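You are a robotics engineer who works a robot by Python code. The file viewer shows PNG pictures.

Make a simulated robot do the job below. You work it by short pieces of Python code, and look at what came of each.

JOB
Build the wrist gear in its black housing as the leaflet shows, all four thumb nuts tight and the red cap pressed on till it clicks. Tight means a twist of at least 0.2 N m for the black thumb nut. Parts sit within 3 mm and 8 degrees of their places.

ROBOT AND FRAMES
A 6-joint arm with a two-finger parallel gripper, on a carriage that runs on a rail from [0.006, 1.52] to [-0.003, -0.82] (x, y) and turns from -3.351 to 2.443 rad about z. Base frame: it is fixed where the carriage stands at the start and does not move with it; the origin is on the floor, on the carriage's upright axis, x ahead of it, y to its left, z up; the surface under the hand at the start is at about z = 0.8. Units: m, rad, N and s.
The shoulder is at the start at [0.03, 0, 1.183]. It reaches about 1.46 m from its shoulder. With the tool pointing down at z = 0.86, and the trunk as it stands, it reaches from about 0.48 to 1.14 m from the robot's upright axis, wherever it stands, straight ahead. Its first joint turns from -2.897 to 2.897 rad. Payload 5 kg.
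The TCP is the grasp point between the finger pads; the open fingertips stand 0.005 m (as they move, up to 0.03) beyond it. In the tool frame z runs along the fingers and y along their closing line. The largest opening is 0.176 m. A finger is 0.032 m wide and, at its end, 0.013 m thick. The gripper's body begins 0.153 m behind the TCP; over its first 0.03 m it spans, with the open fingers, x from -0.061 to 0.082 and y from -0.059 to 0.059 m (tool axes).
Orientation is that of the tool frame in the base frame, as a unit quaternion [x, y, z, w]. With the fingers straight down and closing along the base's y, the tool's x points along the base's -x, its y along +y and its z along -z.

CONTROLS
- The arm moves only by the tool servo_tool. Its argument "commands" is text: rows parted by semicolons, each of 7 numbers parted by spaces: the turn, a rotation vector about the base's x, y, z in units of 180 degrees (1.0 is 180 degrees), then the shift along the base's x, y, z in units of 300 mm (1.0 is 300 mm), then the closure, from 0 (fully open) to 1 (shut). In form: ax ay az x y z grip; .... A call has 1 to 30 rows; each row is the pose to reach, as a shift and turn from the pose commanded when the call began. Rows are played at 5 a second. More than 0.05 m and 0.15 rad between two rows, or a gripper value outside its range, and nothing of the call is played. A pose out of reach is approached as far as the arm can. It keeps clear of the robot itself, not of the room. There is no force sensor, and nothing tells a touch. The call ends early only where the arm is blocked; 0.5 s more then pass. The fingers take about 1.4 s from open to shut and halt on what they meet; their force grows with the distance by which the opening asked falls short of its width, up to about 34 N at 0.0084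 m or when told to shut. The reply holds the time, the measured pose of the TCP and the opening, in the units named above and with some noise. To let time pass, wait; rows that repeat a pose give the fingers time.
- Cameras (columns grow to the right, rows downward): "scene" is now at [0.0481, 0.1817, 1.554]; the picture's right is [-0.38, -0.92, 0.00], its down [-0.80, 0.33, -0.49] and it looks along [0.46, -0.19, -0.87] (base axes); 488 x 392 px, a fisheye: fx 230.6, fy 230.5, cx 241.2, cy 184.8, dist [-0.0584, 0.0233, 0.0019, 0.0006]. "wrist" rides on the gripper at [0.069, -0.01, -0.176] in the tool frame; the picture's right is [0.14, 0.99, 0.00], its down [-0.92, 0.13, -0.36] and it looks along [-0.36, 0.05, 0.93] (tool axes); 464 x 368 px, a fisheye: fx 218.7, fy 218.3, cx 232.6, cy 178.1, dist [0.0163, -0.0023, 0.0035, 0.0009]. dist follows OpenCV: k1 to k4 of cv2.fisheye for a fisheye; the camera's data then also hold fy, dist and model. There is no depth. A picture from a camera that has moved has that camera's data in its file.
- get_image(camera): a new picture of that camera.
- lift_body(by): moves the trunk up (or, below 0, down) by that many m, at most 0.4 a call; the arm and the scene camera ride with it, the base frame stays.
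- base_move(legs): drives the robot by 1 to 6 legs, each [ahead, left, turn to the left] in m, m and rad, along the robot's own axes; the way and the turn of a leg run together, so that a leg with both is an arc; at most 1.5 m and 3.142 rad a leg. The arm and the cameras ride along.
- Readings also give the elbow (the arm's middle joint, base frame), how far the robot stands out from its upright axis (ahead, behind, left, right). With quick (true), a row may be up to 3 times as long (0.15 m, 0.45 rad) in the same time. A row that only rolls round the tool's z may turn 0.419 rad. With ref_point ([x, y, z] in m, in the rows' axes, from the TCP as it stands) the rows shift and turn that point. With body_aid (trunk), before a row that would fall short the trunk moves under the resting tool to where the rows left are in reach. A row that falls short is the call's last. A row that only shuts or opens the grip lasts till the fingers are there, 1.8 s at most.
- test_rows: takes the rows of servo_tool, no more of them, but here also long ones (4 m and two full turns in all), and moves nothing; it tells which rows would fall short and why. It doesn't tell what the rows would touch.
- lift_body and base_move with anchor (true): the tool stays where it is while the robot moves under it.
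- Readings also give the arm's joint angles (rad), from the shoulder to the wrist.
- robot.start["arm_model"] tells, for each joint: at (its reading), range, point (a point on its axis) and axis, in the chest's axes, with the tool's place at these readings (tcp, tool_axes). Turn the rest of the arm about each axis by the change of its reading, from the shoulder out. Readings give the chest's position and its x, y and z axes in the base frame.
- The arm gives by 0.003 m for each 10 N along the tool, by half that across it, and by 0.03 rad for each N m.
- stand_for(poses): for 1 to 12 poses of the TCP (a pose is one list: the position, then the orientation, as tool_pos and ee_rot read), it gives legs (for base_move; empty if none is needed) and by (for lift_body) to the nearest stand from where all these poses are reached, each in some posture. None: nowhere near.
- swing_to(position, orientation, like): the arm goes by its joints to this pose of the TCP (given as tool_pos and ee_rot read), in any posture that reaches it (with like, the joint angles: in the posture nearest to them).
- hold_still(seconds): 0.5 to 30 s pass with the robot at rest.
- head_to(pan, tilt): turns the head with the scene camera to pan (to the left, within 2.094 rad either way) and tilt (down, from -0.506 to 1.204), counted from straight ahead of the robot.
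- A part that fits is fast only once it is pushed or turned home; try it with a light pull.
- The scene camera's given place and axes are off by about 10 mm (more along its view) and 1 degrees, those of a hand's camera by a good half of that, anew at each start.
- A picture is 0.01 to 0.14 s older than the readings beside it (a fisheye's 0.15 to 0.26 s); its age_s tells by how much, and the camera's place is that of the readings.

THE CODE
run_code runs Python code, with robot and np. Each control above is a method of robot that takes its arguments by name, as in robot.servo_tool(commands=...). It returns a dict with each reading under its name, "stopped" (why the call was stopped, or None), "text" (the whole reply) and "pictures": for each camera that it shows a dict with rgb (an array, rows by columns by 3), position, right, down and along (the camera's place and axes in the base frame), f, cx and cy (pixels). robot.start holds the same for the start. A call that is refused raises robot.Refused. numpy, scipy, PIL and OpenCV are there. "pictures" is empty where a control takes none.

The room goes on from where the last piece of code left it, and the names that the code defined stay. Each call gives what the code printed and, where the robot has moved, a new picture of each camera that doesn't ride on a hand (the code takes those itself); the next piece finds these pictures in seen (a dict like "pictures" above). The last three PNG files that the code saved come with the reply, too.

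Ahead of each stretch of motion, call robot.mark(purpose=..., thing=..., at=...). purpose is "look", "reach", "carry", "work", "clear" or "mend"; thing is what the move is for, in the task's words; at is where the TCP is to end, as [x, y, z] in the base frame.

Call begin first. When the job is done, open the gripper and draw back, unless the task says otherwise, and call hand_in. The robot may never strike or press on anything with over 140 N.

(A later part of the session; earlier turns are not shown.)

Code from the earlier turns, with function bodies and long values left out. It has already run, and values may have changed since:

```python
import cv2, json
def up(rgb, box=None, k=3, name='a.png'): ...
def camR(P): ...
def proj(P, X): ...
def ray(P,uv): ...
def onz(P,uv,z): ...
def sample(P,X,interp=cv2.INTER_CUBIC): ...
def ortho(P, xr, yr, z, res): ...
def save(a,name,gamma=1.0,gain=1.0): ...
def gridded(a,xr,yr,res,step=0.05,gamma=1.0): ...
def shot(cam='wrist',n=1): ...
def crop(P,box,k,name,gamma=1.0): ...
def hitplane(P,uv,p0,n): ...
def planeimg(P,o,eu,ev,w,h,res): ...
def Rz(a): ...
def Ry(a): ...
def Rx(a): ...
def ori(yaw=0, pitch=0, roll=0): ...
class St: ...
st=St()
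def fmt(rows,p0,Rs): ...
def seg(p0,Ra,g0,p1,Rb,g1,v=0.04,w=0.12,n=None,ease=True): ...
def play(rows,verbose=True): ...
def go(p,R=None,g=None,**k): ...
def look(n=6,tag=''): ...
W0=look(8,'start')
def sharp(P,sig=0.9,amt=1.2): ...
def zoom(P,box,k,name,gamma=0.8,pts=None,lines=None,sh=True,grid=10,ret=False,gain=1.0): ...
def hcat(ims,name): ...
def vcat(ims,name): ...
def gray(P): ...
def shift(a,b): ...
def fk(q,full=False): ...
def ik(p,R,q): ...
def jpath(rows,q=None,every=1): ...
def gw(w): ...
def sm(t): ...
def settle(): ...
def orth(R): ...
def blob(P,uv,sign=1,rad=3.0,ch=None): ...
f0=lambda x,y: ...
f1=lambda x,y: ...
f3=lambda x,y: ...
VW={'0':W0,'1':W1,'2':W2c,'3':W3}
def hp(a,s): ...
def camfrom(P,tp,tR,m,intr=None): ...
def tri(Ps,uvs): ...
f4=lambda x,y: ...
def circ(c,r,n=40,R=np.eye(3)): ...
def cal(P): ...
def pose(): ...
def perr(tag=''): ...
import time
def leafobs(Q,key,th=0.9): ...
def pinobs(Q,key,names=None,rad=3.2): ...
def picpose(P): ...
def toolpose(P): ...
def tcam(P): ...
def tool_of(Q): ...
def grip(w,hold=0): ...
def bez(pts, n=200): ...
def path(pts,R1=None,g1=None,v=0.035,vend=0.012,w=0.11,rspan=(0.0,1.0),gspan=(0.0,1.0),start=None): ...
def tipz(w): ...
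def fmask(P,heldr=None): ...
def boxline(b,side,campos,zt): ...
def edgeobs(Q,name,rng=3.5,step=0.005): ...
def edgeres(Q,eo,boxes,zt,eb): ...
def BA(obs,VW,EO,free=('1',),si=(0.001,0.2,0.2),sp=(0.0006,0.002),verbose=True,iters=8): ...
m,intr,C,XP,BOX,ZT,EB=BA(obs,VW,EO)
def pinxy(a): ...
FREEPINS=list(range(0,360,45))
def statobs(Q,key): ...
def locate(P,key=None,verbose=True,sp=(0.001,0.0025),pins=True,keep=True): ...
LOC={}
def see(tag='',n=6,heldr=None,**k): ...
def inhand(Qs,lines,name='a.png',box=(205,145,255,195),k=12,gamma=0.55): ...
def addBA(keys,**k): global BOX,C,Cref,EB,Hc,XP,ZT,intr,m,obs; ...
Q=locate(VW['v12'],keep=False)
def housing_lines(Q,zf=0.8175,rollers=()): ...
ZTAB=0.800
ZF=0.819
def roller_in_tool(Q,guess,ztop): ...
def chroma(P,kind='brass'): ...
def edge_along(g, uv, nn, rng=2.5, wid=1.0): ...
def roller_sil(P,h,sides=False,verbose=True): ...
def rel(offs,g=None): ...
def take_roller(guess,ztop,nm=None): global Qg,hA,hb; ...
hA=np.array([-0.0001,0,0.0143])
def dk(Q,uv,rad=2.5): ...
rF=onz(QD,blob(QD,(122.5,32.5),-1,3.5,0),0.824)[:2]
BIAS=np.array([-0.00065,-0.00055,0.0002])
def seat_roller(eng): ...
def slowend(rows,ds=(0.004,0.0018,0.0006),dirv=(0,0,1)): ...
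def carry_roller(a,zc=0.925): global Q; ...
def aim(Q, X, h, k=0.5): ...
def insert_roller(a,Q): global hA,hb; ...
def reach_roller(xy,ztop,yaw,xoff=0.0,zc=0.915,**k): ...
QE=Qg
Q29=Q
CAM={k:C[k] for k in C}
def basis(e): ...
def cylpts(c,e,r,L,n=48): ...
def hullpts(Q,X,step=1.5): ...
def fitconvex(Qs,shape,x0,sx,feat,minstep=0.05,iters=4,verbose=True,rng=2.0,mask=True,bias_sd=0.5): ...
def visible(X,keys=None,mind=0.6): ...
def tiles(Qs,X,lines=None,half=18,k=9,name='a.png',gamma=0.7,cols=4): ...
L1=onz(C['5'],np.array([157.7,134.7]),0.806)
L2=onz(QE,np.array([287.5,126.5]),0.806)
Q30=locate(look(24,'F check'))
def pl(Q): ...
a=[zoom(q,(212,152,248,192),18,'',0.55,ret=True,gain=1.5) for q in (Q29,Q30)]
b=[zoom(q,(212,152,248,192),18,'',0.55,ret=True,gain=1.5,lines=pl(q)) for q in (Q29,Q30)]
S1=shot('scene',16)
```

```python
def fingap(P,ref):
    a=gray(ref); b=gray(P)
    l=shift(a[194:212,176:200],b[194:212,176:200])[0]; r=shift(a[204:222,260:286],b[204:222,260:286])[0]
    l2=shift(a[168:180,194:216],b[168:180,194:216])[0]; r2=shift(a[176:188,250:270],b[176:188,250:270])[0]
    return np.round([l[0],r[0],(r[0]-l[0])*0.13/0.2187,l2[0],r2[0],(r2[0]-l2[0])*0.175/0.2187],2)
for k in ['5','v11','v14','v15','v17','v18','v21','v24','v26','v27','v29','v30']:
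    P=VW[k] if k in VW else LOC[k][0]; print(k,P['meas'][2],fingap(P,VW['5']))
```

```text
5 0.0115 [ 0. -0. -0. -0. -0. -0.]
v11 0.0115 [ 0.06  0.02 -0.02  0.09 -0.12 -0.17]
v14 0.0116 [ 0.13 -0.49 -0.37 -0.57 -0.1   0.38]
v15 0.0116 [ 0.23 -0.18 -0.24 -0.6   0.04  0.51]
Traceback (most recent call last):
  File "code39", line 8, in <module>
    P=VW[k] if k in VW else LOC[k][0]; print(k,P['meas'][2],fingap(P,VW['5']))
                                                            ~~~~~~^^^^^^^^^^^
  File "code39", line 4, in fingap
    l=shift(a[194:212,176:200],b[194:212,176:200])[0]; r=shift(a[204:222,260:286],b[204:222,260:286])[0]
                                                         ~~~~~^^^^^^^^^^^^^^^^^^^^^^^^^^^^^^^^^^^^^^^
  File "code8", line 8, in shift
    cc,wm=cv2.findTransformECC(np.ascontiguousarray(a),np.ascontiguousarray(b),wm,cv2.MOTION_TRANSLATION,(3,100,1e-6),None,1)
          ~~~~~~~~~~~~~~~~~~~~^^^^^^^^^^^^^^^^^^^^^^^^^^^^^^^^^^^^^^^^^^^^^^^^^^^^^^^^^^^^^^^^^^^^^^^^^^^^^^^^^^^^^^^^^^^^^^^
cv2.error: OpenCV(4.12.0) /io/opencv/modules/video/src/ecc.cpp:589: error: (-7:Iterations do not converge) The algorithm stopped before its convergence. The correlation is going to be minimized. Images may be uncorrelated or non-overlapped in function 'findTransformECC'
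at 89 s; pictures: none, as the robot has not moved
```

```python
robot.mark(purpose='mend',thing='brass roller',at=list(st.p-[0,0,0.02]))
grip(0.002)
Qa=see('F squeezed')
rel([[0.0002,0,-0.0012],[0.0004,0,-0.003]])
Qb=see('F lower')
for q in (Q30,Qa,Qb): roller_sil(q,hA); print('pin in tool',np.round(q['tR'].T@(pinxy(0)-q['tp'])*1e3,2))
hcat([zoom(q,(212,152,248,192),14,'',0.55,ret=True,gain=1.5) for q in (Q30,Qa,Qb)],'a.png')
```

```text
t 89.8 pos [0.8318, -0.0344, 0.8752] err mm [-1.3 -0.7 -0.8] rot err [ 0.11 -0.23 -0.11] w 0.0122 stopped None
loc v32 true-cmd [-0.92 -0.53 -0.06] [ 0.1  -0.18  0.07] true-read [0.34 0.12 0.74] sd [0.14 0.15 0.23] edges 103 0.09 pts 4 0.12
t 91.1 pos [0.8317, -0.033, 0.8738] err mm [-1.8  0.7  0.8] rot err [ 0.23 -0.23 -0.11] w 0.0122 stopped None
loc v33 true-cmd [-1.36 -0.36  0.37] [ 0.13 -0.11  0.07] true-read [ 0.39 -1.01 -0.44] sd [0.14 0.15 0.22] edges 101 0.07 pts 4 0.15
sil [ 1.17  0.   15.85] excess [0.64 0.65]
pin in tool [ 2.37  0.14 33.45]
sil [ 1.1   0.   15.85] excess [0.68 0.69]
pin in tool [ 2.37  0.12 33.54]
sil [ 1.19  0.   15.85] excess [0.73 0.73]
pin in tool [ 2.28 -0.06 30.97]
at 92 s; pictures: scene, a.png
```

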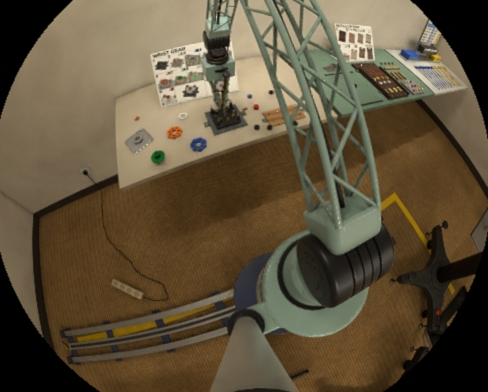

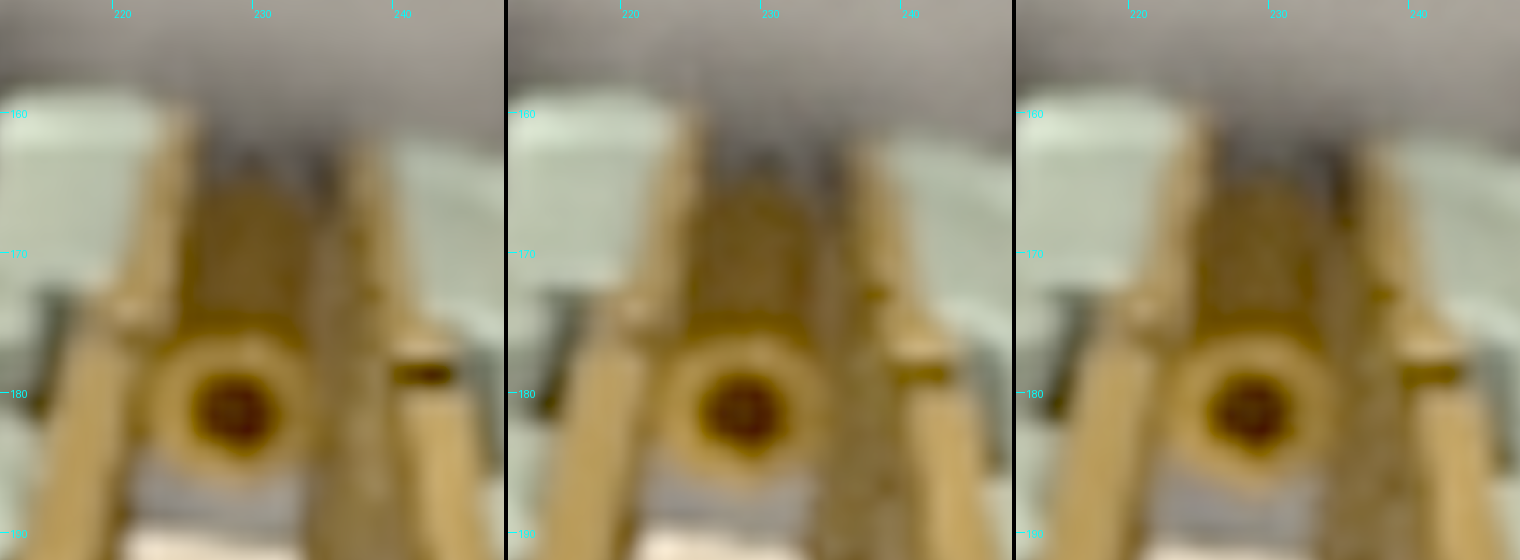

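```python
robot.mark(purpose='carry',thing='brass roller',at=list(st.p-[0,0,0.014]))
rel([[-0.0003,0,-0.002],[-0.0005,0,-0.0045],[-0.0005,0,-0.007]],gw(0.008))
Qc=see('F lower'); roller_sil(Qc,hA); print('pin in tool',np.round(Qc['tR'].T@(pinxy(0)-Qc['tp'])*1e3,2))
hcat([zoom(q,(212,152,248,192),14,'',0.55,ret=True,gain=1.5) for q in (Qb,Qc)],'a.png')
```

```text
t 92.6 pos [0.8315, -0.0328, 0.8675] err mm [-1.5  0.9  1.5] rot err [ 0.11 -0.   -0.11] w 0.0122 stopped None
loc v34 true-cmd [-1.6  -0.28  1.  ] [ 0.15 -0.1   0.06] true-read [-0.05 -1.13 -0.51] sd [0.13 0.15 0.22] edges 96 0.09 pts 4 0.19
sil [ 0.46  0.   15.85] excess [0.28 0.28]
pin in tool [ 1.52 -0.14 24.6 ]
at 93 s; pictures: scene, a.png
```

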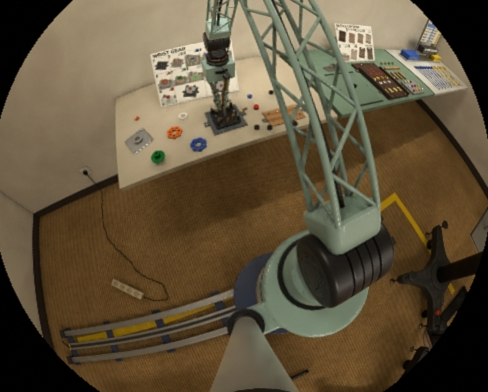

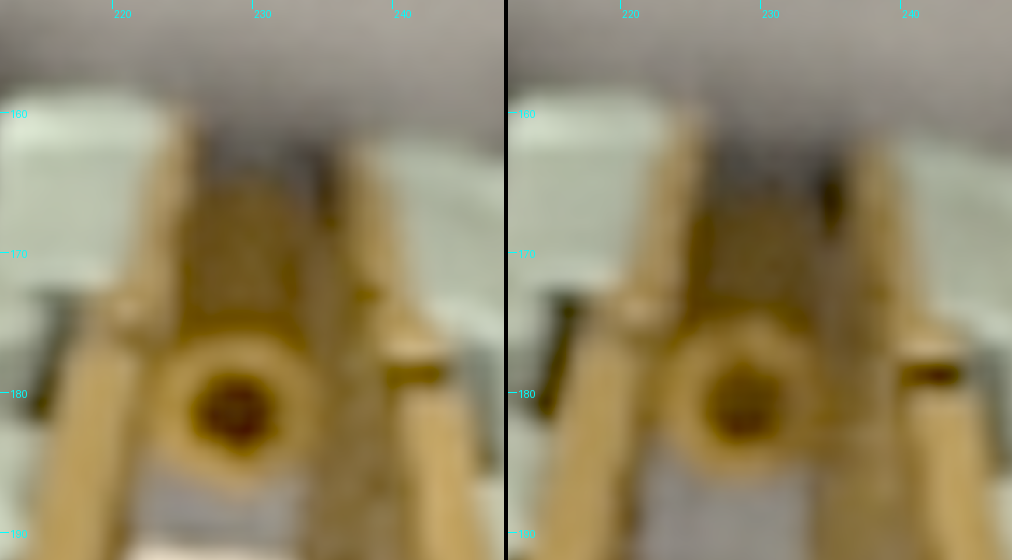

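```python
rel([[0.0003,0,-0.003],[0.0004,0,-0.007],[0.0004,0,-0.0105]])
robot.mark(purpose='clear',thing='brass roller',at=[st.p[0],st.p[1],0.915]); grip(0.018)
lying=lambda x:cylpts(x[:3],np.array([np.cos(x[3]),np.sin(x[3]),0]),x[4],x[5])
Qs=[CAM[k] for k in ('0','1','5','v10','v20','v23','v25','v26','v29')]
xL1=fitconvex(Qs,lying,np.r_[L1,np.radians(-72),0.006,0.024],[.003,.003,.003,.2,.0003,.001],chroma,0.1)
tiles(Qs,xL1[:3],lambda Q:[hullpts(Q,lying(xL1))[0]],name='a.png',cols=5,half=16)
Qs=[CAM[k] for k in ('0','1','5','v16','v20','v25','v28','v29')]
xL2=fitconvex(Qs,lying,np.r_[L2,0,0.006,0.024],[.003,.003,.003,.2,.0003,.001],chroma,0.15)
tiles(Qs,xL2[:3],lambda Q:[hullpts(Q,lying(xL2))[0]],name='b.png',half=18)
```

```text
t 94.1 pos [0.8337, -0.0349, 0.8571] err mm [ 0.3 -1.2  1.6] rot err [ 0.11 -0.11 -0.11] w 0.0113 stopped None
t 94.8 pos [0.8329, -0.0339, 0.8547] err mm [-0.5 -0.2 -0.8] rot err [ 0.11 -0.11 -0.11] w 0.0177 stopped None
fit [ 0.81105 -0.14322  0.80587 -1.20473  0.0053   0.02309] sd [5.00e-05 6.00e-05 1.20e-04 7.95e-03 1.70e-04 3.00e-04] bias [ 0.32 -0.08  0.02 -0.   -0.22 -0.15 -0.25 -0.35 -0.32] n [15, 27, 36, 37, 29, 38, 31, 32, 36] med 0.15
fit [ 0.76943 -0.32405  0.80557  0.0111   0.00564  0.02286] sd [9.000e-05 6.000e-05 1.000e-04 1.217e-02 1.800e-04 3.300e-04] bias [-0.1   0.17 -0.37  0.41 -0.22 -0.37 -0.1  -0.02] n [18, 11, 32, 17, 38, 43, 38, 24] med 0.28
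at 95 s; pictures: scene, a.png, b.png
```

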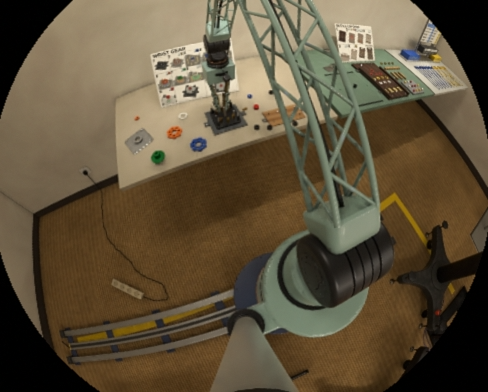

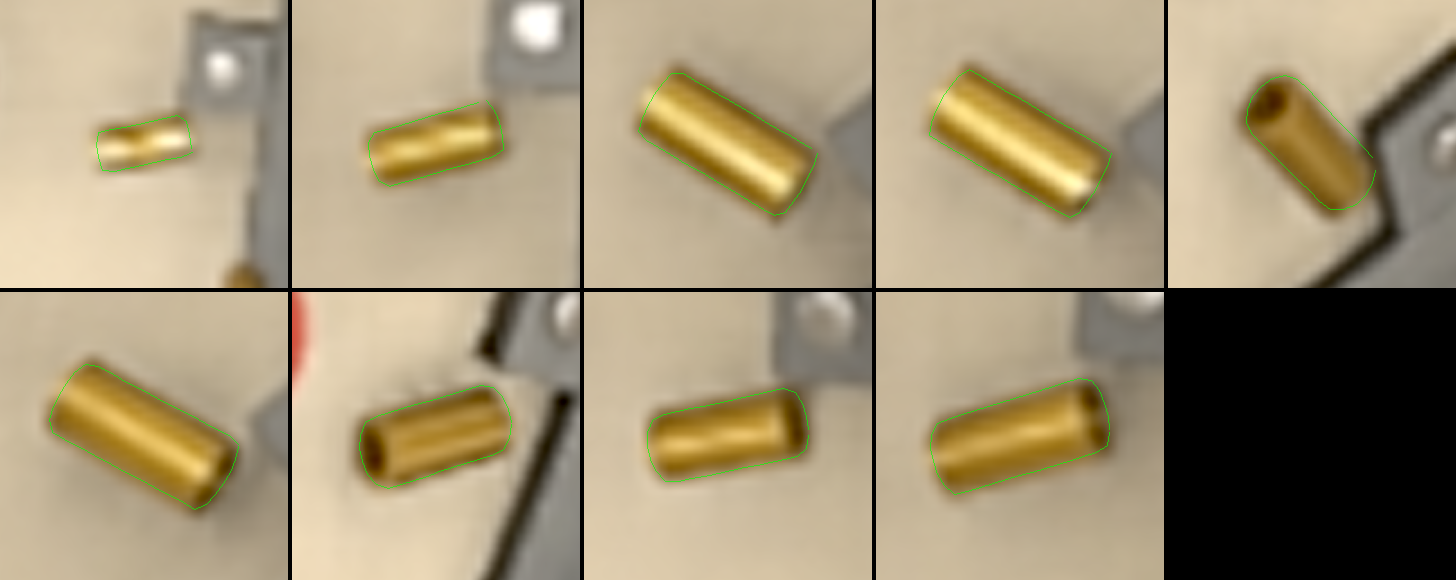

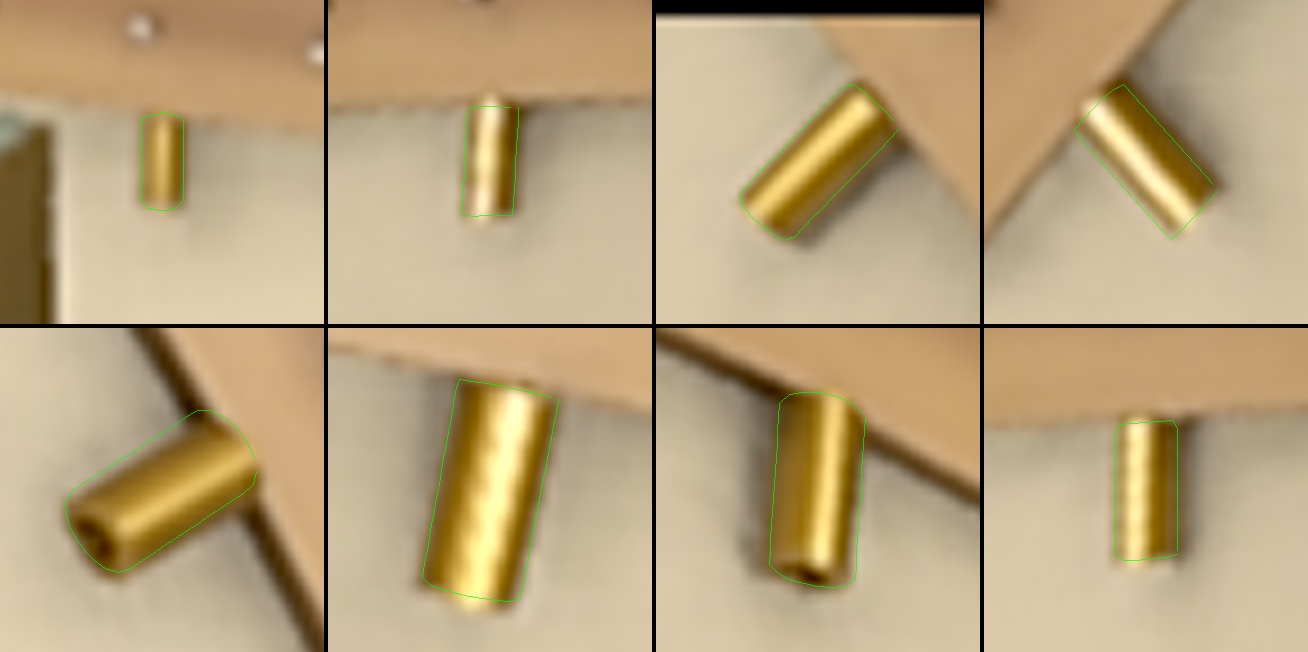

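```python
def lying_grasp(x,R,clear=0.001,e0=0.006,w=0.022):
    e=np.array([np.cos(x[3]),np.sin(x[3]),0]); corner=np.r_[x[:2],ZTAB+clear]+e*e0
    return corner-R@np.array([-0.016,0,tipz(w)]),e
Rg=ori(np.degrees(xL1[3]),-45); pg,e=lying_grasp(xL1,Rg); Ri=ori(-90,45)
print(pg,'axis after turn',np.round(Ri@Rg.T@e,3), 'roller centre in tool',Rg.T@(xL1[:3]-pg))
hov=pg+[0,0,0.014]-BIAS
rows=slowend(path([[st.p[0],st.p[1],0.92],[hov[0],hov[1],0.92],hov],Rg,gw(0.022),rspan=(0.17,0.8),gspan=(0.2,0.5),w=0.125),(0.003,))
q=jpath(rows,every=3); print(len(rows),robot.test_rows(commands=fmt(rows[:30],st.p,st.R))['text'])
hc=Rg.T@(xL1[:3]-pg); he=Rg.T@e; hb=hc-he*0.012; pi_=pinxy(90)+[0,0,0.003]-Ri@hb; print(pi_)
rows_b=path([[pg[0],pg[1],0.925],[pi_[0],pi_[1],0.925],pi_],Ri,rspan=(0.12,0.88),w=0.125,start=(pg,Rg,0.95)); jpath(rows_b,q,3)
```

```text
[ 0.81617738 -0.15660243  0.83195991] axis after turn [0. 0. 1.] roller centre in tool [-8.31465803e-03 -4.69062210e-17  2.85838697e-02]
0 [ 0.04  0.85  0.    1.74  0.    0.56 -0.04]  
3 [0.1  0.83 0.   1.63 0.11 0.8  0.01]  
6 [0.2  0.9  0.   1.5  0.24 1.04 0.14]  
9 [0.29 0.98 0.   1.39 0.37 1.23 0.3 ]  
12 [0.39 1.06 0.   1.31 0.5  1.37 0.47]  
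15 [0.41 1.14 0.   1.29 0.54 1.35 0.5 ]  
16 [0.41 1.14 0.   1.29 0.54 1.35 0.49]  
17 every row is in reach
[0.78807702 0.03428781 0.87172056]
0 [0.41 1.14 0.   1.29 0.54 1.35 0.49]  
3 [0.35 0.95 0.   1.46 0.43 1.15 0.66]  
6 [0.19 0.82 0.   1.66 0.18 0.81 1.02]  
9 [-0.    0.77  0.    1.77 -0.31  0.67  1.68]  
12 [-0.2   0.82  0.    1.79 -0.75  0.82  2.31]  
15 [-0.34  0.95  0.    1.73 -0.9   1.01  2.62]  
16 [-0.34  0.97  0.    1.73 -0.91  1.    2.64]
at 95 s; pictures: scene
```

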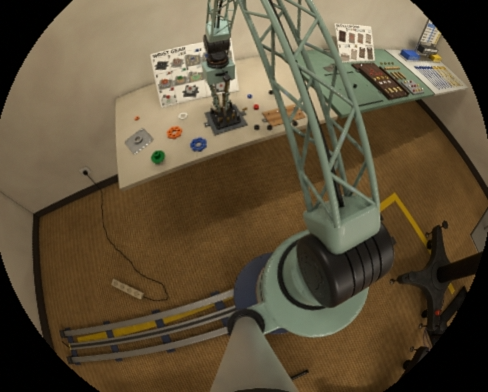

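```python
robot.mark(purpose='reach',thing='brass roller',at=list(pg))
play(rows)
Q=see('above L1',heldr=0); CAM[list(LOC)[-1]]=Q
zoom(Q,(0,0,464,368),3,'w3.png',grid=20,pts=[o[2] for o in LOC[list(LOC)[-1]][1]+LOC[list(LOC)[-1]][2]])
zoom(Q,(195,145,265,215),12,'a.png',0.7,lines=[hullpts(Q,lying(xL1))[0]])
print(Q['tR'].T@(xL1[:3]-Q['tp'])*1e3)
```

```text
t 98.5 pos [0.8177, -0.1558, 0.8461] err mm [0.9 0.3 0.3] rot err [ 0.13  0.19 -0.09] w 0.0229 stopped None
loc v35 true-cmd [ 0.92 -0.22 -0.28] [ 0.06  0.14 -0.  ] true-read [ 0.04 -0.67 -0.42] sd [0.13 0.1  0.1 ] edges 109 0.15 pts 29 0.15
[-17.77015174  -1.50674653  38.29098192]
at 99 s; pictures: scene, w3.png, a.png
```

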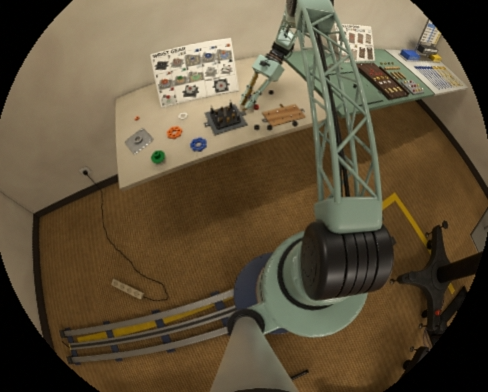

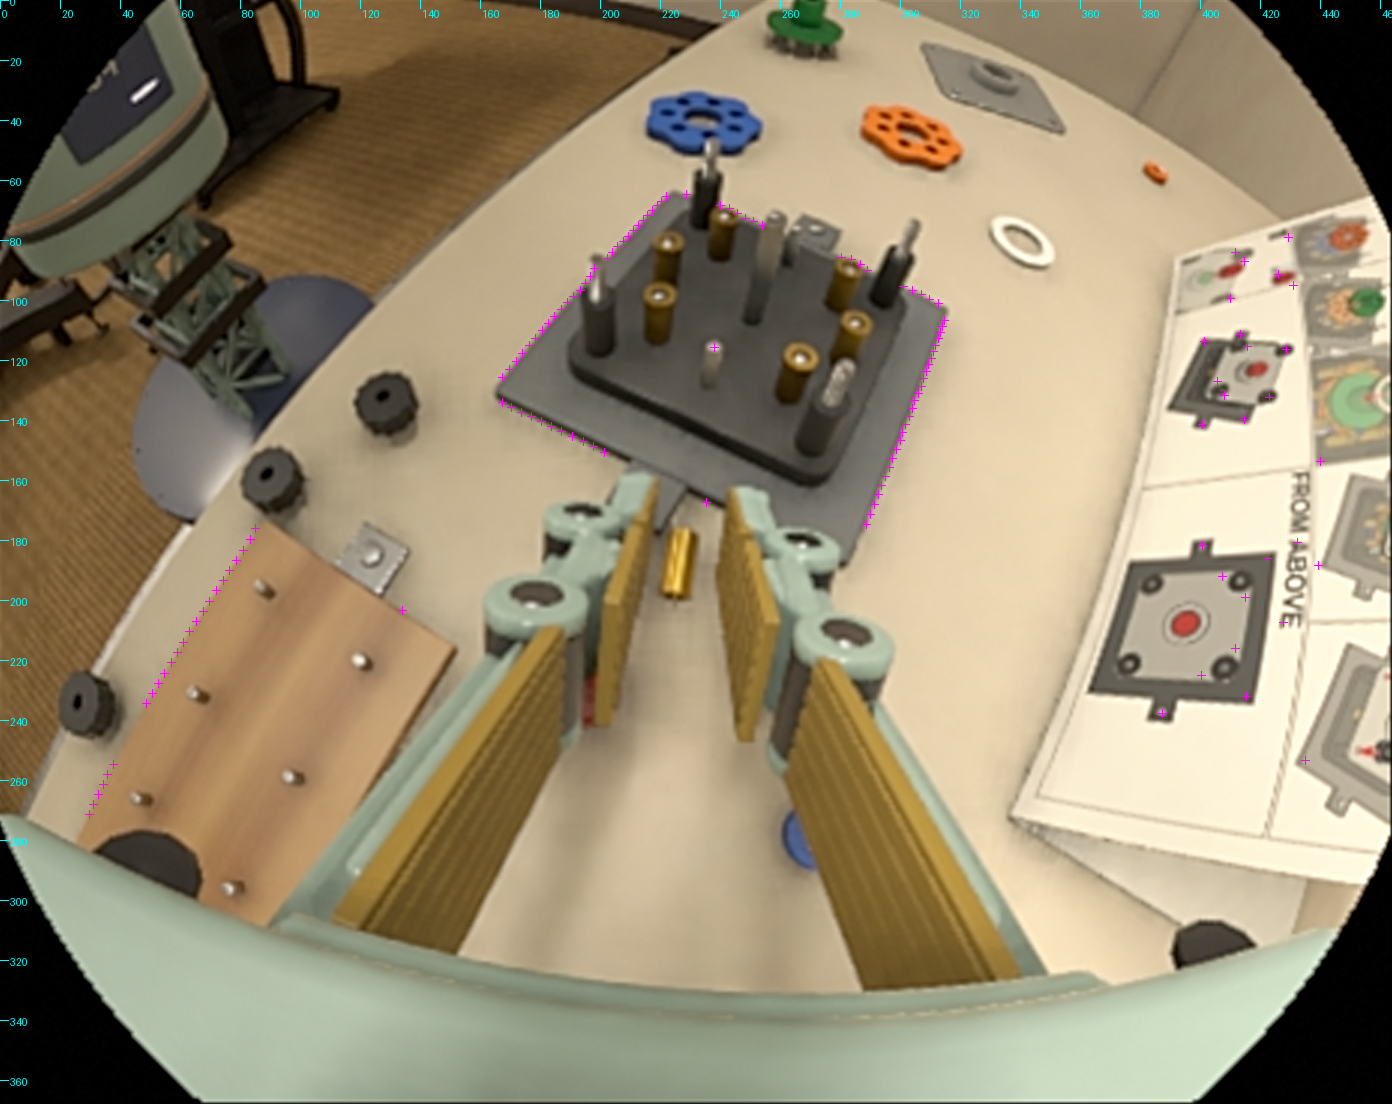

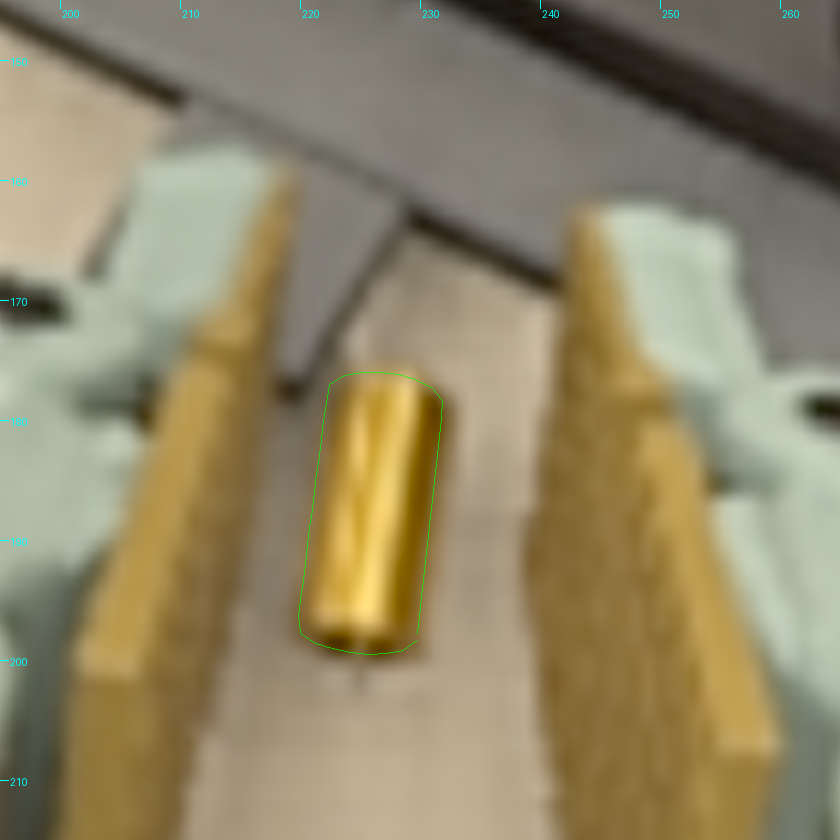

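```python
t0=time.time(); addBA(['v35','v16','v21','v29'],iters=4,sp=(0.0007,0.002)); print(time.time()-t0)
def recam():
    for k in C: CAM[k]=C[k]; CAM[k]['tp'],CAM[k]['tR']=tool_of(C[k])
    for k in LOC:
        if k not in C: CAM[k]=locate(LOC[k][0],key=k,verbose=False,keep=False,pins=False)
recam()
Qs=[CAM[k] for k in ('1','5','v10','v20','v23','v25','v26','v29','v35')]
xL1=fitconvex(Qs,lying,np.r_[xL1[:4],0.0058,0.024],[.003,.003,.003,.2,.0003,.001],chroma,0.1)
Q=CAM['v35']; pg,e=lying_grasp(xL1,Rg,clear=0.0012); e_=Q['tp']-st.p; print(e_)
tg=pg-0.6*e_-0.4*BIAS
play([(tg+[0,0,z],Rg,st.g) for z in (0.008,0.0035,0.001,0)])
Qg=see('around L1',heldr=0); CAM[list(LOC)[-1]]=Qg
print('corner z',(Qg['tp']+Qg['tR']@np.array([-0.016,0,tipz(0.022)]))[2],'centre in tool',Qg['tR'].T@(xL1[:3]-Qg['tp'])*1e3)
zoom(Qg,(195,145,265,215),12,'a.png',0.7,lines=[hullpts(Qg,lying(xL1))[0]])
```

```text
m mm [ 5.43  2.81 -2.14] +- [0.29 0.18 0.71] deg [-0.033  0.586 -0.039] +- [0.056 0.063 0.047] intr [-0.      0.0487  0.025 ] chi2 327.8
0 [0.68 0.65 0.09] [0.028 0.056 0.05 ] n 44 med 0.109 edge 170 0.156
1 [-1.63 -0.94 -0.11] [-0.142  0.63   0.05 ] n 56 med 0.096 edge 176 0.094
2 [0.2  0.49 0.09] [-0.085  0.161 -0.188] n 44 med 0.041 edge 0 
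3 [-0.16 -0.08 -0.12] [ 0.094 -0.04   0.002] n 42 med 0.054 edge 83 0.09
4 [-0.17 -0.17  0.19] [-0.019 -0.073 -0.036] n 21 med 0.068 edge 66 0.054
5 [-0.19 -1.1  -0.23] [0.024 0.022 0.005] n 12 med 0.037 edge 74 0.074
v12 [ 0.09  0.27 -0.14] [-0.027  0.016  0.043] n 13 med 0.057 edge 64 0.077
v16 [-0.36  0.28 -0.25] [ 0.02  -0.118  0.045] n 20 med 0.062 edge 132 0.056
v21 [-0.08 -0.21  0.35] [0.032 0.024 0.033] n 22 med 0.054 edge 79 0.046
v29 [-0.19  0.04  0.12] [-0.027  0.011  0.006] n 4 med 0.056 edge 108 0.08
v35 [ 0.18 -0.16 -0.14] [-0.026  0.061 -0.017] n 29 med 0.038 edge 109 0.1
f 0.24 dz 0.0249 tip [16.   0.2  3. ] {'board': array([ 707.16, -302.74,   -4.62,   50.42,   95.25,  805.59]), 'plate': array([787.91, -33.86,  -4.89,  79.82,  79.83, 805.18])} zt 0.8022 +- 0.0008 eb 0.24
Hc [ 0.78790563 -0.03385906  0.84253605]
7.201364755630493
fit [ 0.81095 -0.1433   0.80612 -1.21042  0.00515  0.02299] sd [4.00e-05 6.00e-05 1.10e-04 7.26e-03 1.60e-04 2.80e-04] bias [-0.02  0.11  0.1  -0.06 -0.05 -0.11 -0.25 -0.21  0.04] n [27, 36, 36, 29, 37, 30, 31, 35, 41] med 0.14
[ 0.00048358 -0.00017925  0.00014904]
t 100.2 pos [0.8159, -0.1572, 0.832] err mm [-0.1 -0.8  0. ] rot err [-0.04  0.13 -0.02] w 0.0229 stopped None
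loc v36 true-cmd [ 0.21 -0.3  -0.39] [-0.04  0.1  -0.05] true-read [ 0.33  0.54 -0.6 ] sd [0.11 0.09 0.09] edges 113 0.08 pts 26 0.05
corner z 0.8006427643622492 centre in tool [-7.85596917 -0.10929761 28.18169435]
at 101 s; pictures: scene, a.png
```

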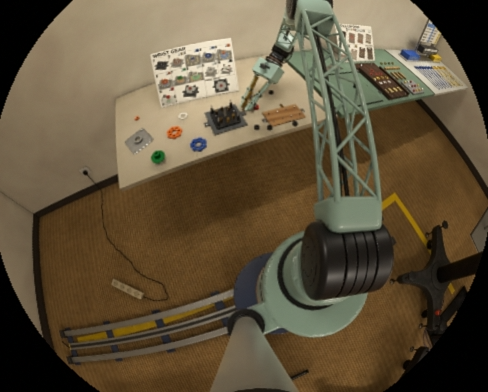

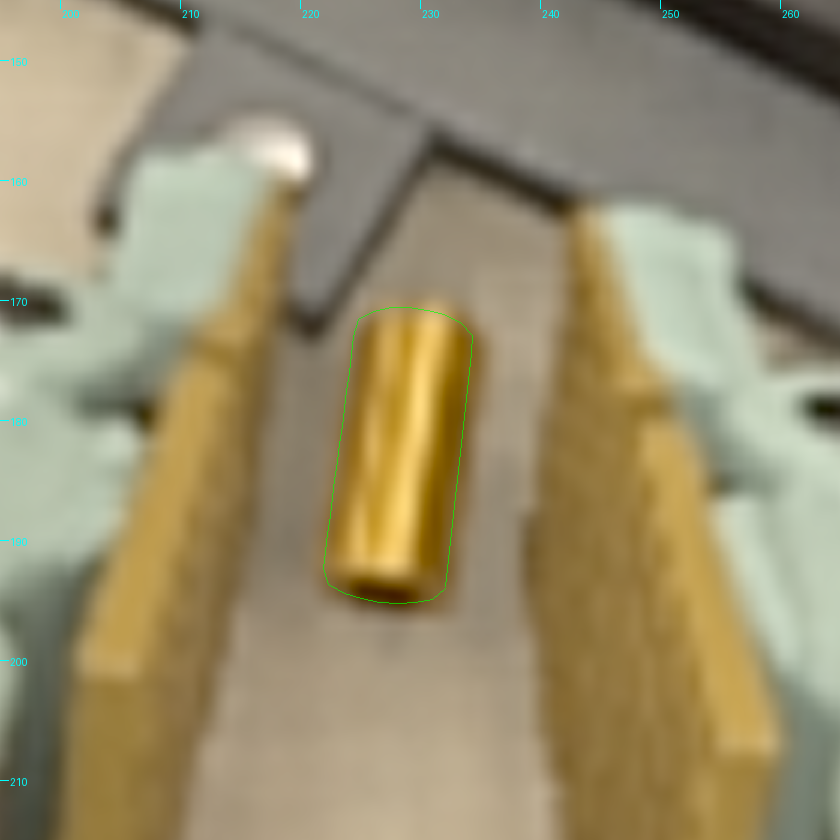

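```python
grip(0.004,1)
e=np.array([np.cos(xL1[3]),np.sin(xL1[3]),0]); hc=Qg['tR'].T@(xL1[:3]-Qg['tp']); he=Qg['tR'].T@e; hc[1]=0; he[1]=0; he/=np.linalg.norm(he); hb=hc-0.012*he
pi_=pinxy(90)+[0,0,0.0035]-Ri@hb-BIAS
robot.mark(purpose='carry',thing='brass roller',at=list(pi_-[0,0,0.02]))
play(slowend(path([[st.p[0],st.p[1],0.925],[pi_[0],pi_[1],0.925],pi_],Ri,rspan=(0.12,0.85),w=0.12)))
FREEPINS.remove(90)
Q=see('L1 over pin',heldr=0.02); CAM[list(LOC)[-1]]=Q
print('to pin',np.round((pinxy(90)-(Q['tp']+Q['tR']@hb))*1e3,2),'axis',np.round(Q['tR']@he,3))
T=tcam(W0); c=pinxy(90)
ln_=[hullpts(T,cylpts(hc,he,0.0055,0.024))[0]]
hcat([zoom(Qg,(205,140,255,205),12,'',0.7,ret=True,lines=ln_),zoom(Q,(205,140,255,205),12,'',0.6,ret=True,lines=ln_+[proj(Q,circ(c,0.0025)),proj(Q,circ([c[0],c[1],ZF],0.0025))])],'a.png')
zoom(Q,(0,0,464,368),3,'w3.png',grid=20,pts=[o[2] for o in LOC[list(LOC)[-1]][1]+LOC[list(LOC)[-1]][2]])
```

```text
t 101.6 pos [0.8159, -0.1572, 0.8322] err mm [-0.1 -0.8  0.2] rot err [-0.04  0.13 -0.02] w 0.0112 stopped None
t 106.1 pos [0.7883, 0.0334, 0.8723] err mm [-0.5 -0.8  0.1] rot err [ 0.1   0.12 -0.14] w 0.0112 stopped None
loc v37 true-cmd [-0.35 -1.4   0.23] [0.05 0.14 0.15] true-read [ 0.11 -0.52  0.24] sd [0.12 0.16 0.12] edges 67 0.07 pts 34 0.13
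to pin [-0.3   0.82 -3.51] axis [ 0.002 -0.001  1.   ]
at 107 s; pictures: scene, a.png, w3.png
```

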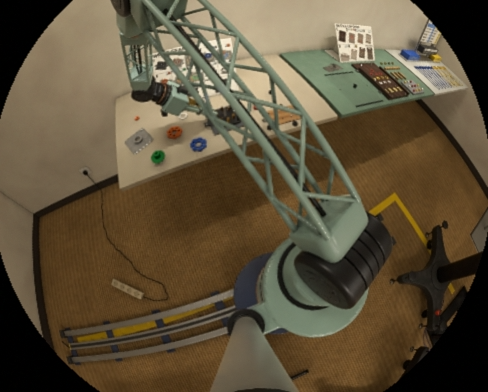

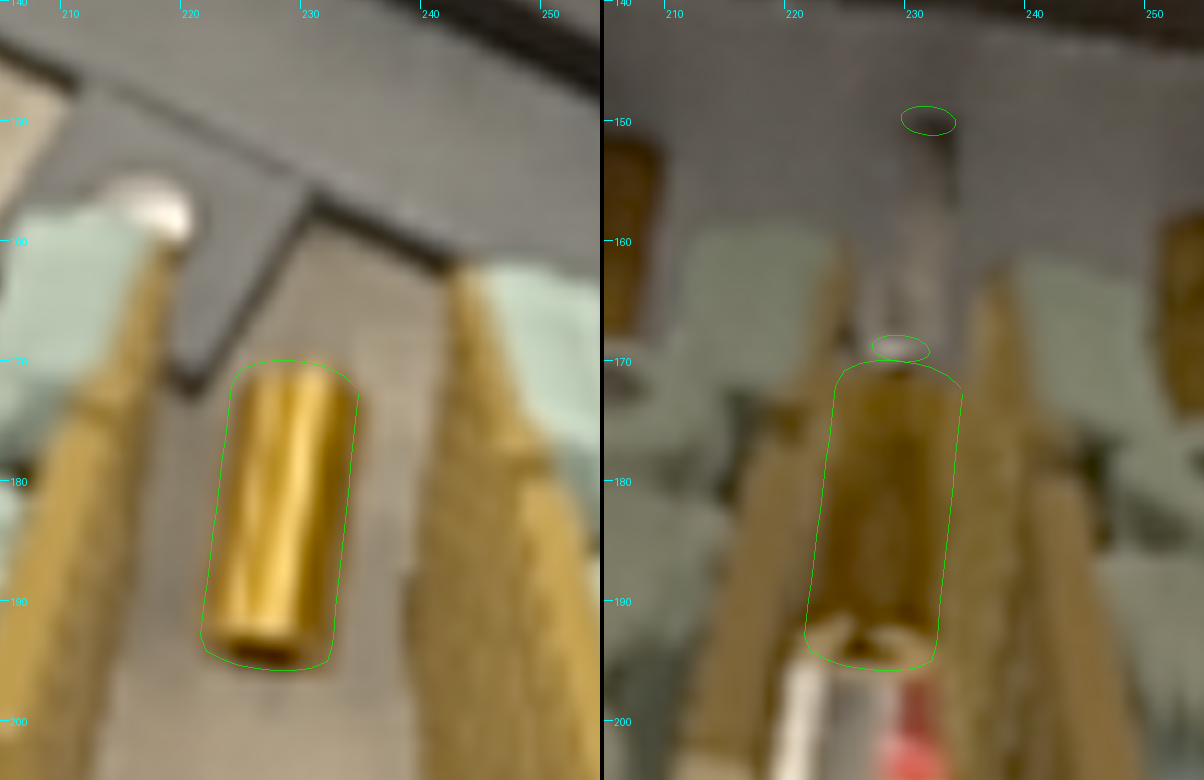

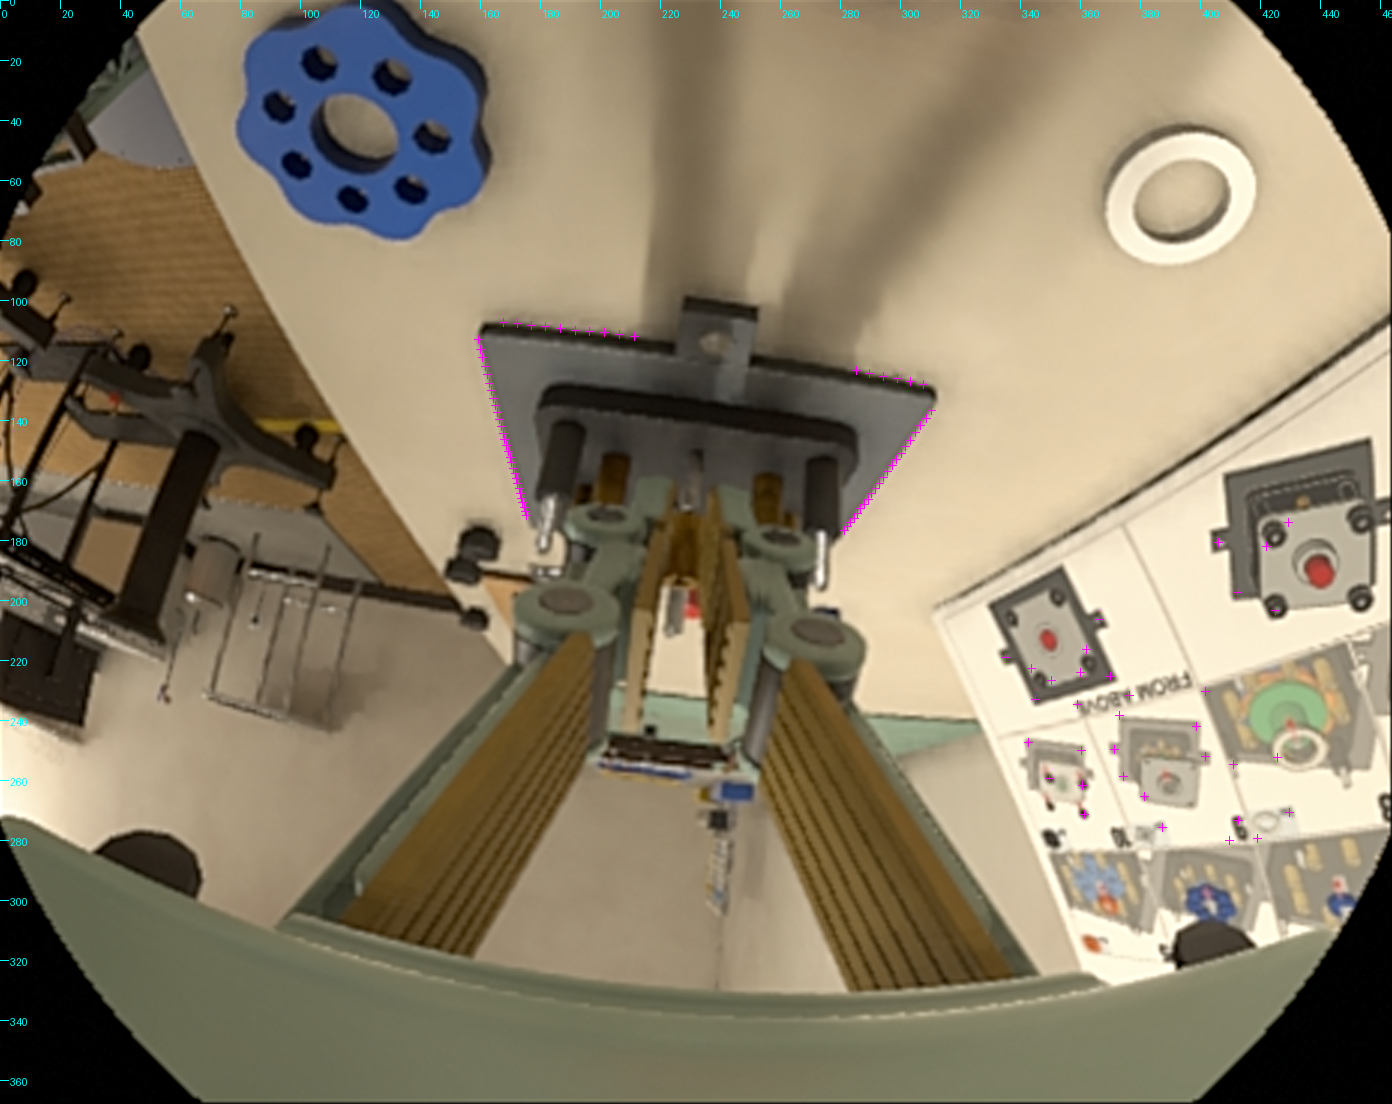

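```python
Q1=Q; d=aim(Q,pinxy(90),hb,0.6); print(d*1e3)
rel([[d[0],d[1],d[2]+z] for z in (0.002,0.001,-0.0005,-0.003,-0.006)])
Q=see('L1 on pin',heldr=0.02)
print('to pin',np.round((pinxy(90)-(Q['tp']+Q['tR']@hb))*1e3,2))
hcat([zoom(q,(205,140,255,205),12,'',0.6,ret=True,gain=1.4,lines=ln_+[proj(q,circ(c,0.0025)),proj(q,circ([c[0],c[1],ZF],0.0025))]) for q in (Q1,Q)],'a.png')
```

```text
[-0.18284975  0.48577031 -3.49980071]
t 108.0 pos [0.7884, 0.0346, 0.8623] err mm [-0.2 -0.1 -0.4] rot err [ 0.1   0.12 -0.14] w 0.0112 stopped None
loc v38 true-cmd [-0.59 -1.    0.05] [0.05 0.13 0.17] true-read [-0.31 -0.85  0.36] sd [0.12 0.17 0.12] edges 63 0.1 pts 32 0.12
to pin [ 0.11 -0.05  6.17]
at 109 s; pictures: scene, a.png
```

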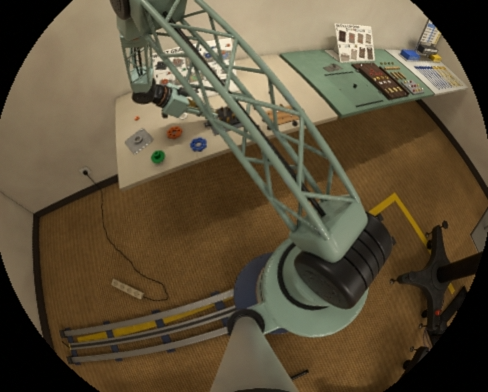

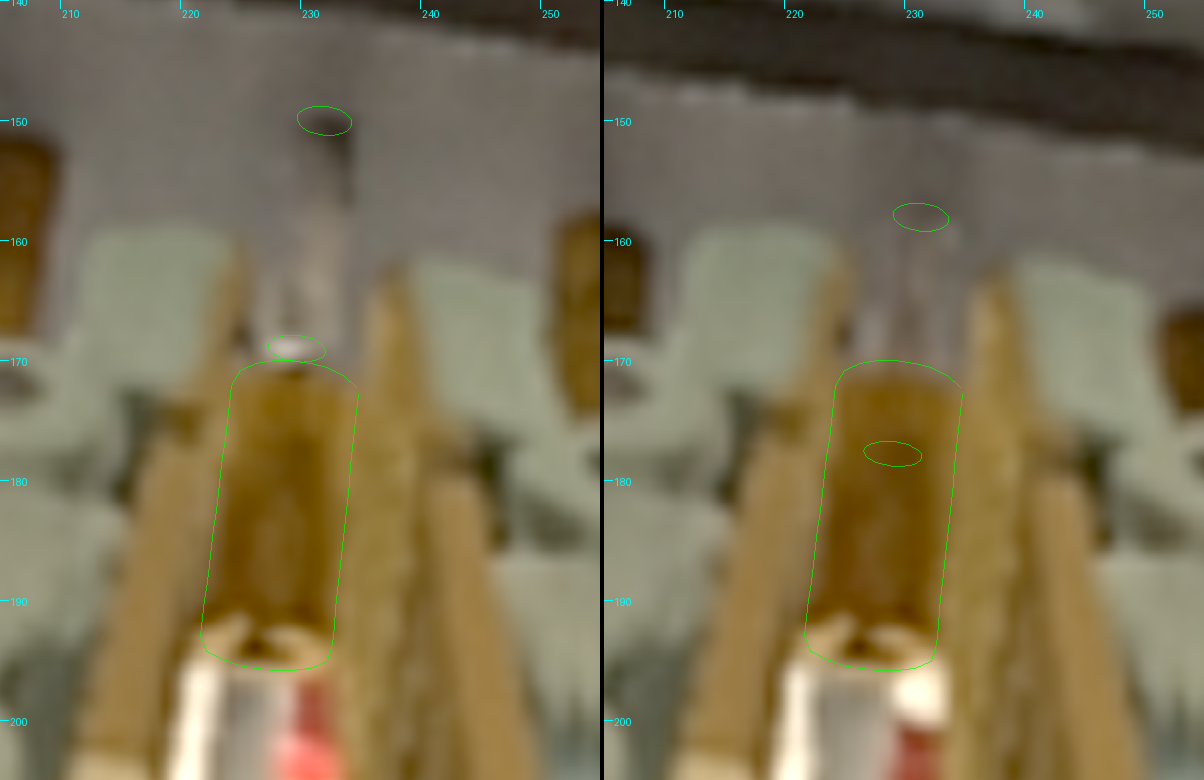

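```python
zc=(Q['tp']+Q['tR']@np.array([0.016,0,tipz(0.018)]))[2]; z=zc-0.8215; print(zc,z)
rel([[0,0,-z*f] for f in (.3,.7,1)])
robot.mark(purpose='clear',thing='brass roller',at=[st.p[0],st.p[1],0.92]); grip(0.018)
Q=see('L1 released',heldr=0.02,n=4)
zoom(Q,(205,140,255,205),12,'a.png',0.6,gain=1.4,lines=[proj(Q,circ(c,0.0058)),proj(Q,circ([c[0],c[1],ZF],0.0058))])
Qs=[CAM[k] for k in ('1','5','v16','v20','v25','v28','v29')]
xL2=fitconvex(Qs,lying,np.r_[xL2[:4],0.0055,0.0235],[.003,.003,.003,.2,.0003,.001],chroma,0.15)
Rg=ori(np.degrees(xL2[3]),-45); pg,e=lying_grasp(xL2,Rg,clear=0.0012); Ri=ori(90,45)
hov=pg+[0,0,0.014]
rows=slowend(path([[st.p[0],st.p[1],0.925],[hov[0],hov[1],0.925],hov],Rg,gw(0.022),rspan=(0.1,0.85),gspan=(0.2,0.5),w=0.125,v=0.042),(0.003,))
q=jpath(rows,every=3); print(len(rows),robot.test_rows(commands=fmt(rows[:30],st.p,st.R))['text'])
hc=Rg.T@(xL2[:3]-pg); he=Rg.T@e; hb=hc-he*0.012; pi_=pinxy(270)+[0,0,0.003]-Ri@hb; print(pi_,Ri@he)
rows_b=path([[pg[0],pg[1],0.925],[pi_[0],pi_[1],0.925],pi_],Ri,rspan=(0.12,0.85),w=0.125,start=(pg,Rg,0.95)); jpath(rows_b,q,3)
```

```text
0.831890541374951 0.01039054137495099
t 109.6 pos [0.7888, 0.0346, 0.8532] err mm [ 0.2 -0.1  0.9] rot err [ 0.1   0.12 -0.14] w 0.0112 stopped None
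t 110.1 pos [0.7887, 0.0345, 0.8528] err mm [ 0.1 -0.2  0.5] rot err [ 0.1   0.12 -0.14] w 0.0173 stopped None
loc v39 true-cmd [-0.78 -1.27 -0.27] [0.07 0.12 0.23] true-read [-0.9  -1.11 -0.75] sd [0.13 0.19 0.12] edges 53 0.12 pts 29 0.13
fit [ 0.76903 -0.32382  0.80596 -0.02734  0.00537  0.02271] sd [8.00e-05 5.00e-05 1.00e-04 1.03e-02 1.80e-04 3.30e-04] bias [ 0.12 -0.21  0.26  0.   -0.2  -0.01  0.12] n [11, 31, 16, 37, 42, 37, 24] med 0.18
0 [-0.34  0.97  0.    1.72 -0.91  1.    2.64]  
3 [-0.25  0.85  0.    1.78 -0.84  0.91  2.3 ]  
6 [-0.09  0.81  0.    1.78 -0.63  0.8   1.71]  
9 [ 0.04  0.83  0.    1.68 -0.36  0.87  1.08]  
12 [ 0.16  0.9   0.    1.51 -0.2   1.09  0.57]  
15 [ 0.24  1.02  0.    1.28 -0.15  1.39  0.16]  
18 [ 0.31  1.18  0.    0.98 -0.2   1.73 -0.21]  
21 [ 0.32  1.28  0.    0.91 -0.21  1.7  -0.24]  
22 [ 0.32  1.29  0.    0.91 -0.21  1.7  -0.24]  
23 every row is in reach
[ 0.78770033 -0.10205801  0.87186854] [ 1.01542616e-18 -1.79380389e-16  1.00000000e+00]
0 [ 0.32  1.28  0.    0.91 -0.21  1.7  -0.24]  
3 [ 0.34  1.11  0.    1.1  -0.17  1.55 -0.46]  
6 [ 0.34  0.99  0.    1.31 -0.04  1.29 -0.78]  
9 [ 0.36  0.91  0.    1.47  0.14  1.09 -1.19]  
12 [ 0.4   0.88  0.    1.57  0.38  1.   -1.67]  
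15 [ 0.43  0.89  0.    1.63  0.62  1.02 -2.16]  
18 [ 0.42  0.94  0.    1.66  0.81  1.1  -2.58]  
20 [ 0.42  0.99  0.    1.66  0.83  1.06 -2.62]
at 111 s; pictures: scene, a.png
```

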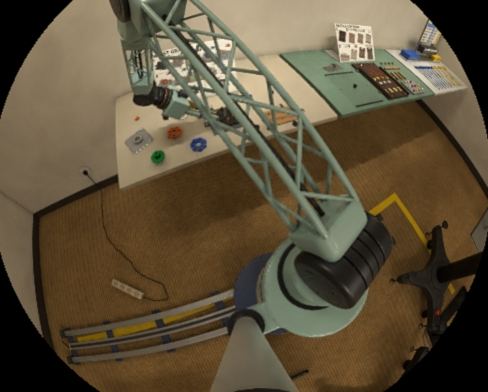

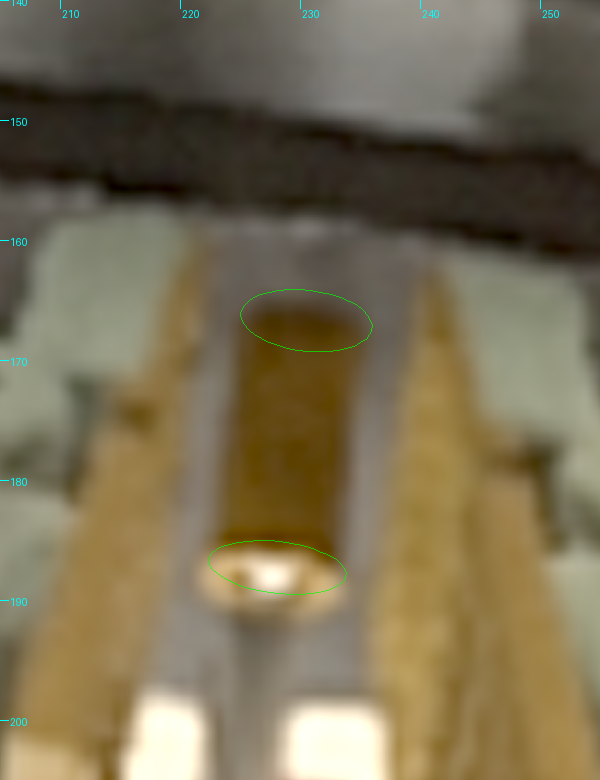

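```python
ZF=0.8205
robot.mark(purpose='reach',thing='brass roller',at=list(pg))
play(rows)
Q=see('above L2',heldr=0); k_=list(LOC)[-1]; CAM[k_]=Q
Qs=[CAM[k] for k in ('1','5','v16','v20','v25','v28','v29',k_)]
xL2=fitconvex(Qs,lying,np.r_[xL2[:4],0.0055,0.0235],[.003,.003,.003,.2,.0003,.001],chroma,0.15)
zoom(Q,(0,0,464,368),3,'w3.png',grid=20,pts=[o[2] for o in LOC[k_][1]+LOC[k_][2]])
zoom(Q,(195,145,265,215),12,'a.png',0.7,lines=[hullpts(Q,lying(xL2))[0]])
print(Q['tR'].T@(xL2[:3]-Q['tp'])*1e3)
```

```text
t 115.6 pos [0.7822, -0.3238, 0.8464] err mm [-1.2  0.4  0.2] rot err [-0.08  0.28 -0.13] w 0.0215 stopped None
loc v40 true-cmd [-0.21  1.52  0.88] [-0.17  0.08 -0.01] true-read [0.94 1.11 0.34] sd [0.22 0.16 0.22] edges 143 0.09 pts 1 0.52
fit [ 0.76909 -0.3237   0.80593 -0.00752  0.00526  0.02274] sd [8.00e-05 5.00e-05 1.00e-04 9.52e-03 1.70e-04 3.10e-04] bias [ 0.1  -0.14  0.24 -0.05 -0.09  0.03  0.13 -0.42] n [11, 32, 16, 36, 42, 37, 24, 41] med 0.23
[-19.20877656  -1.26980034  38.95704776]
at 116 s; pictures: scene, w3.png, a.png
```

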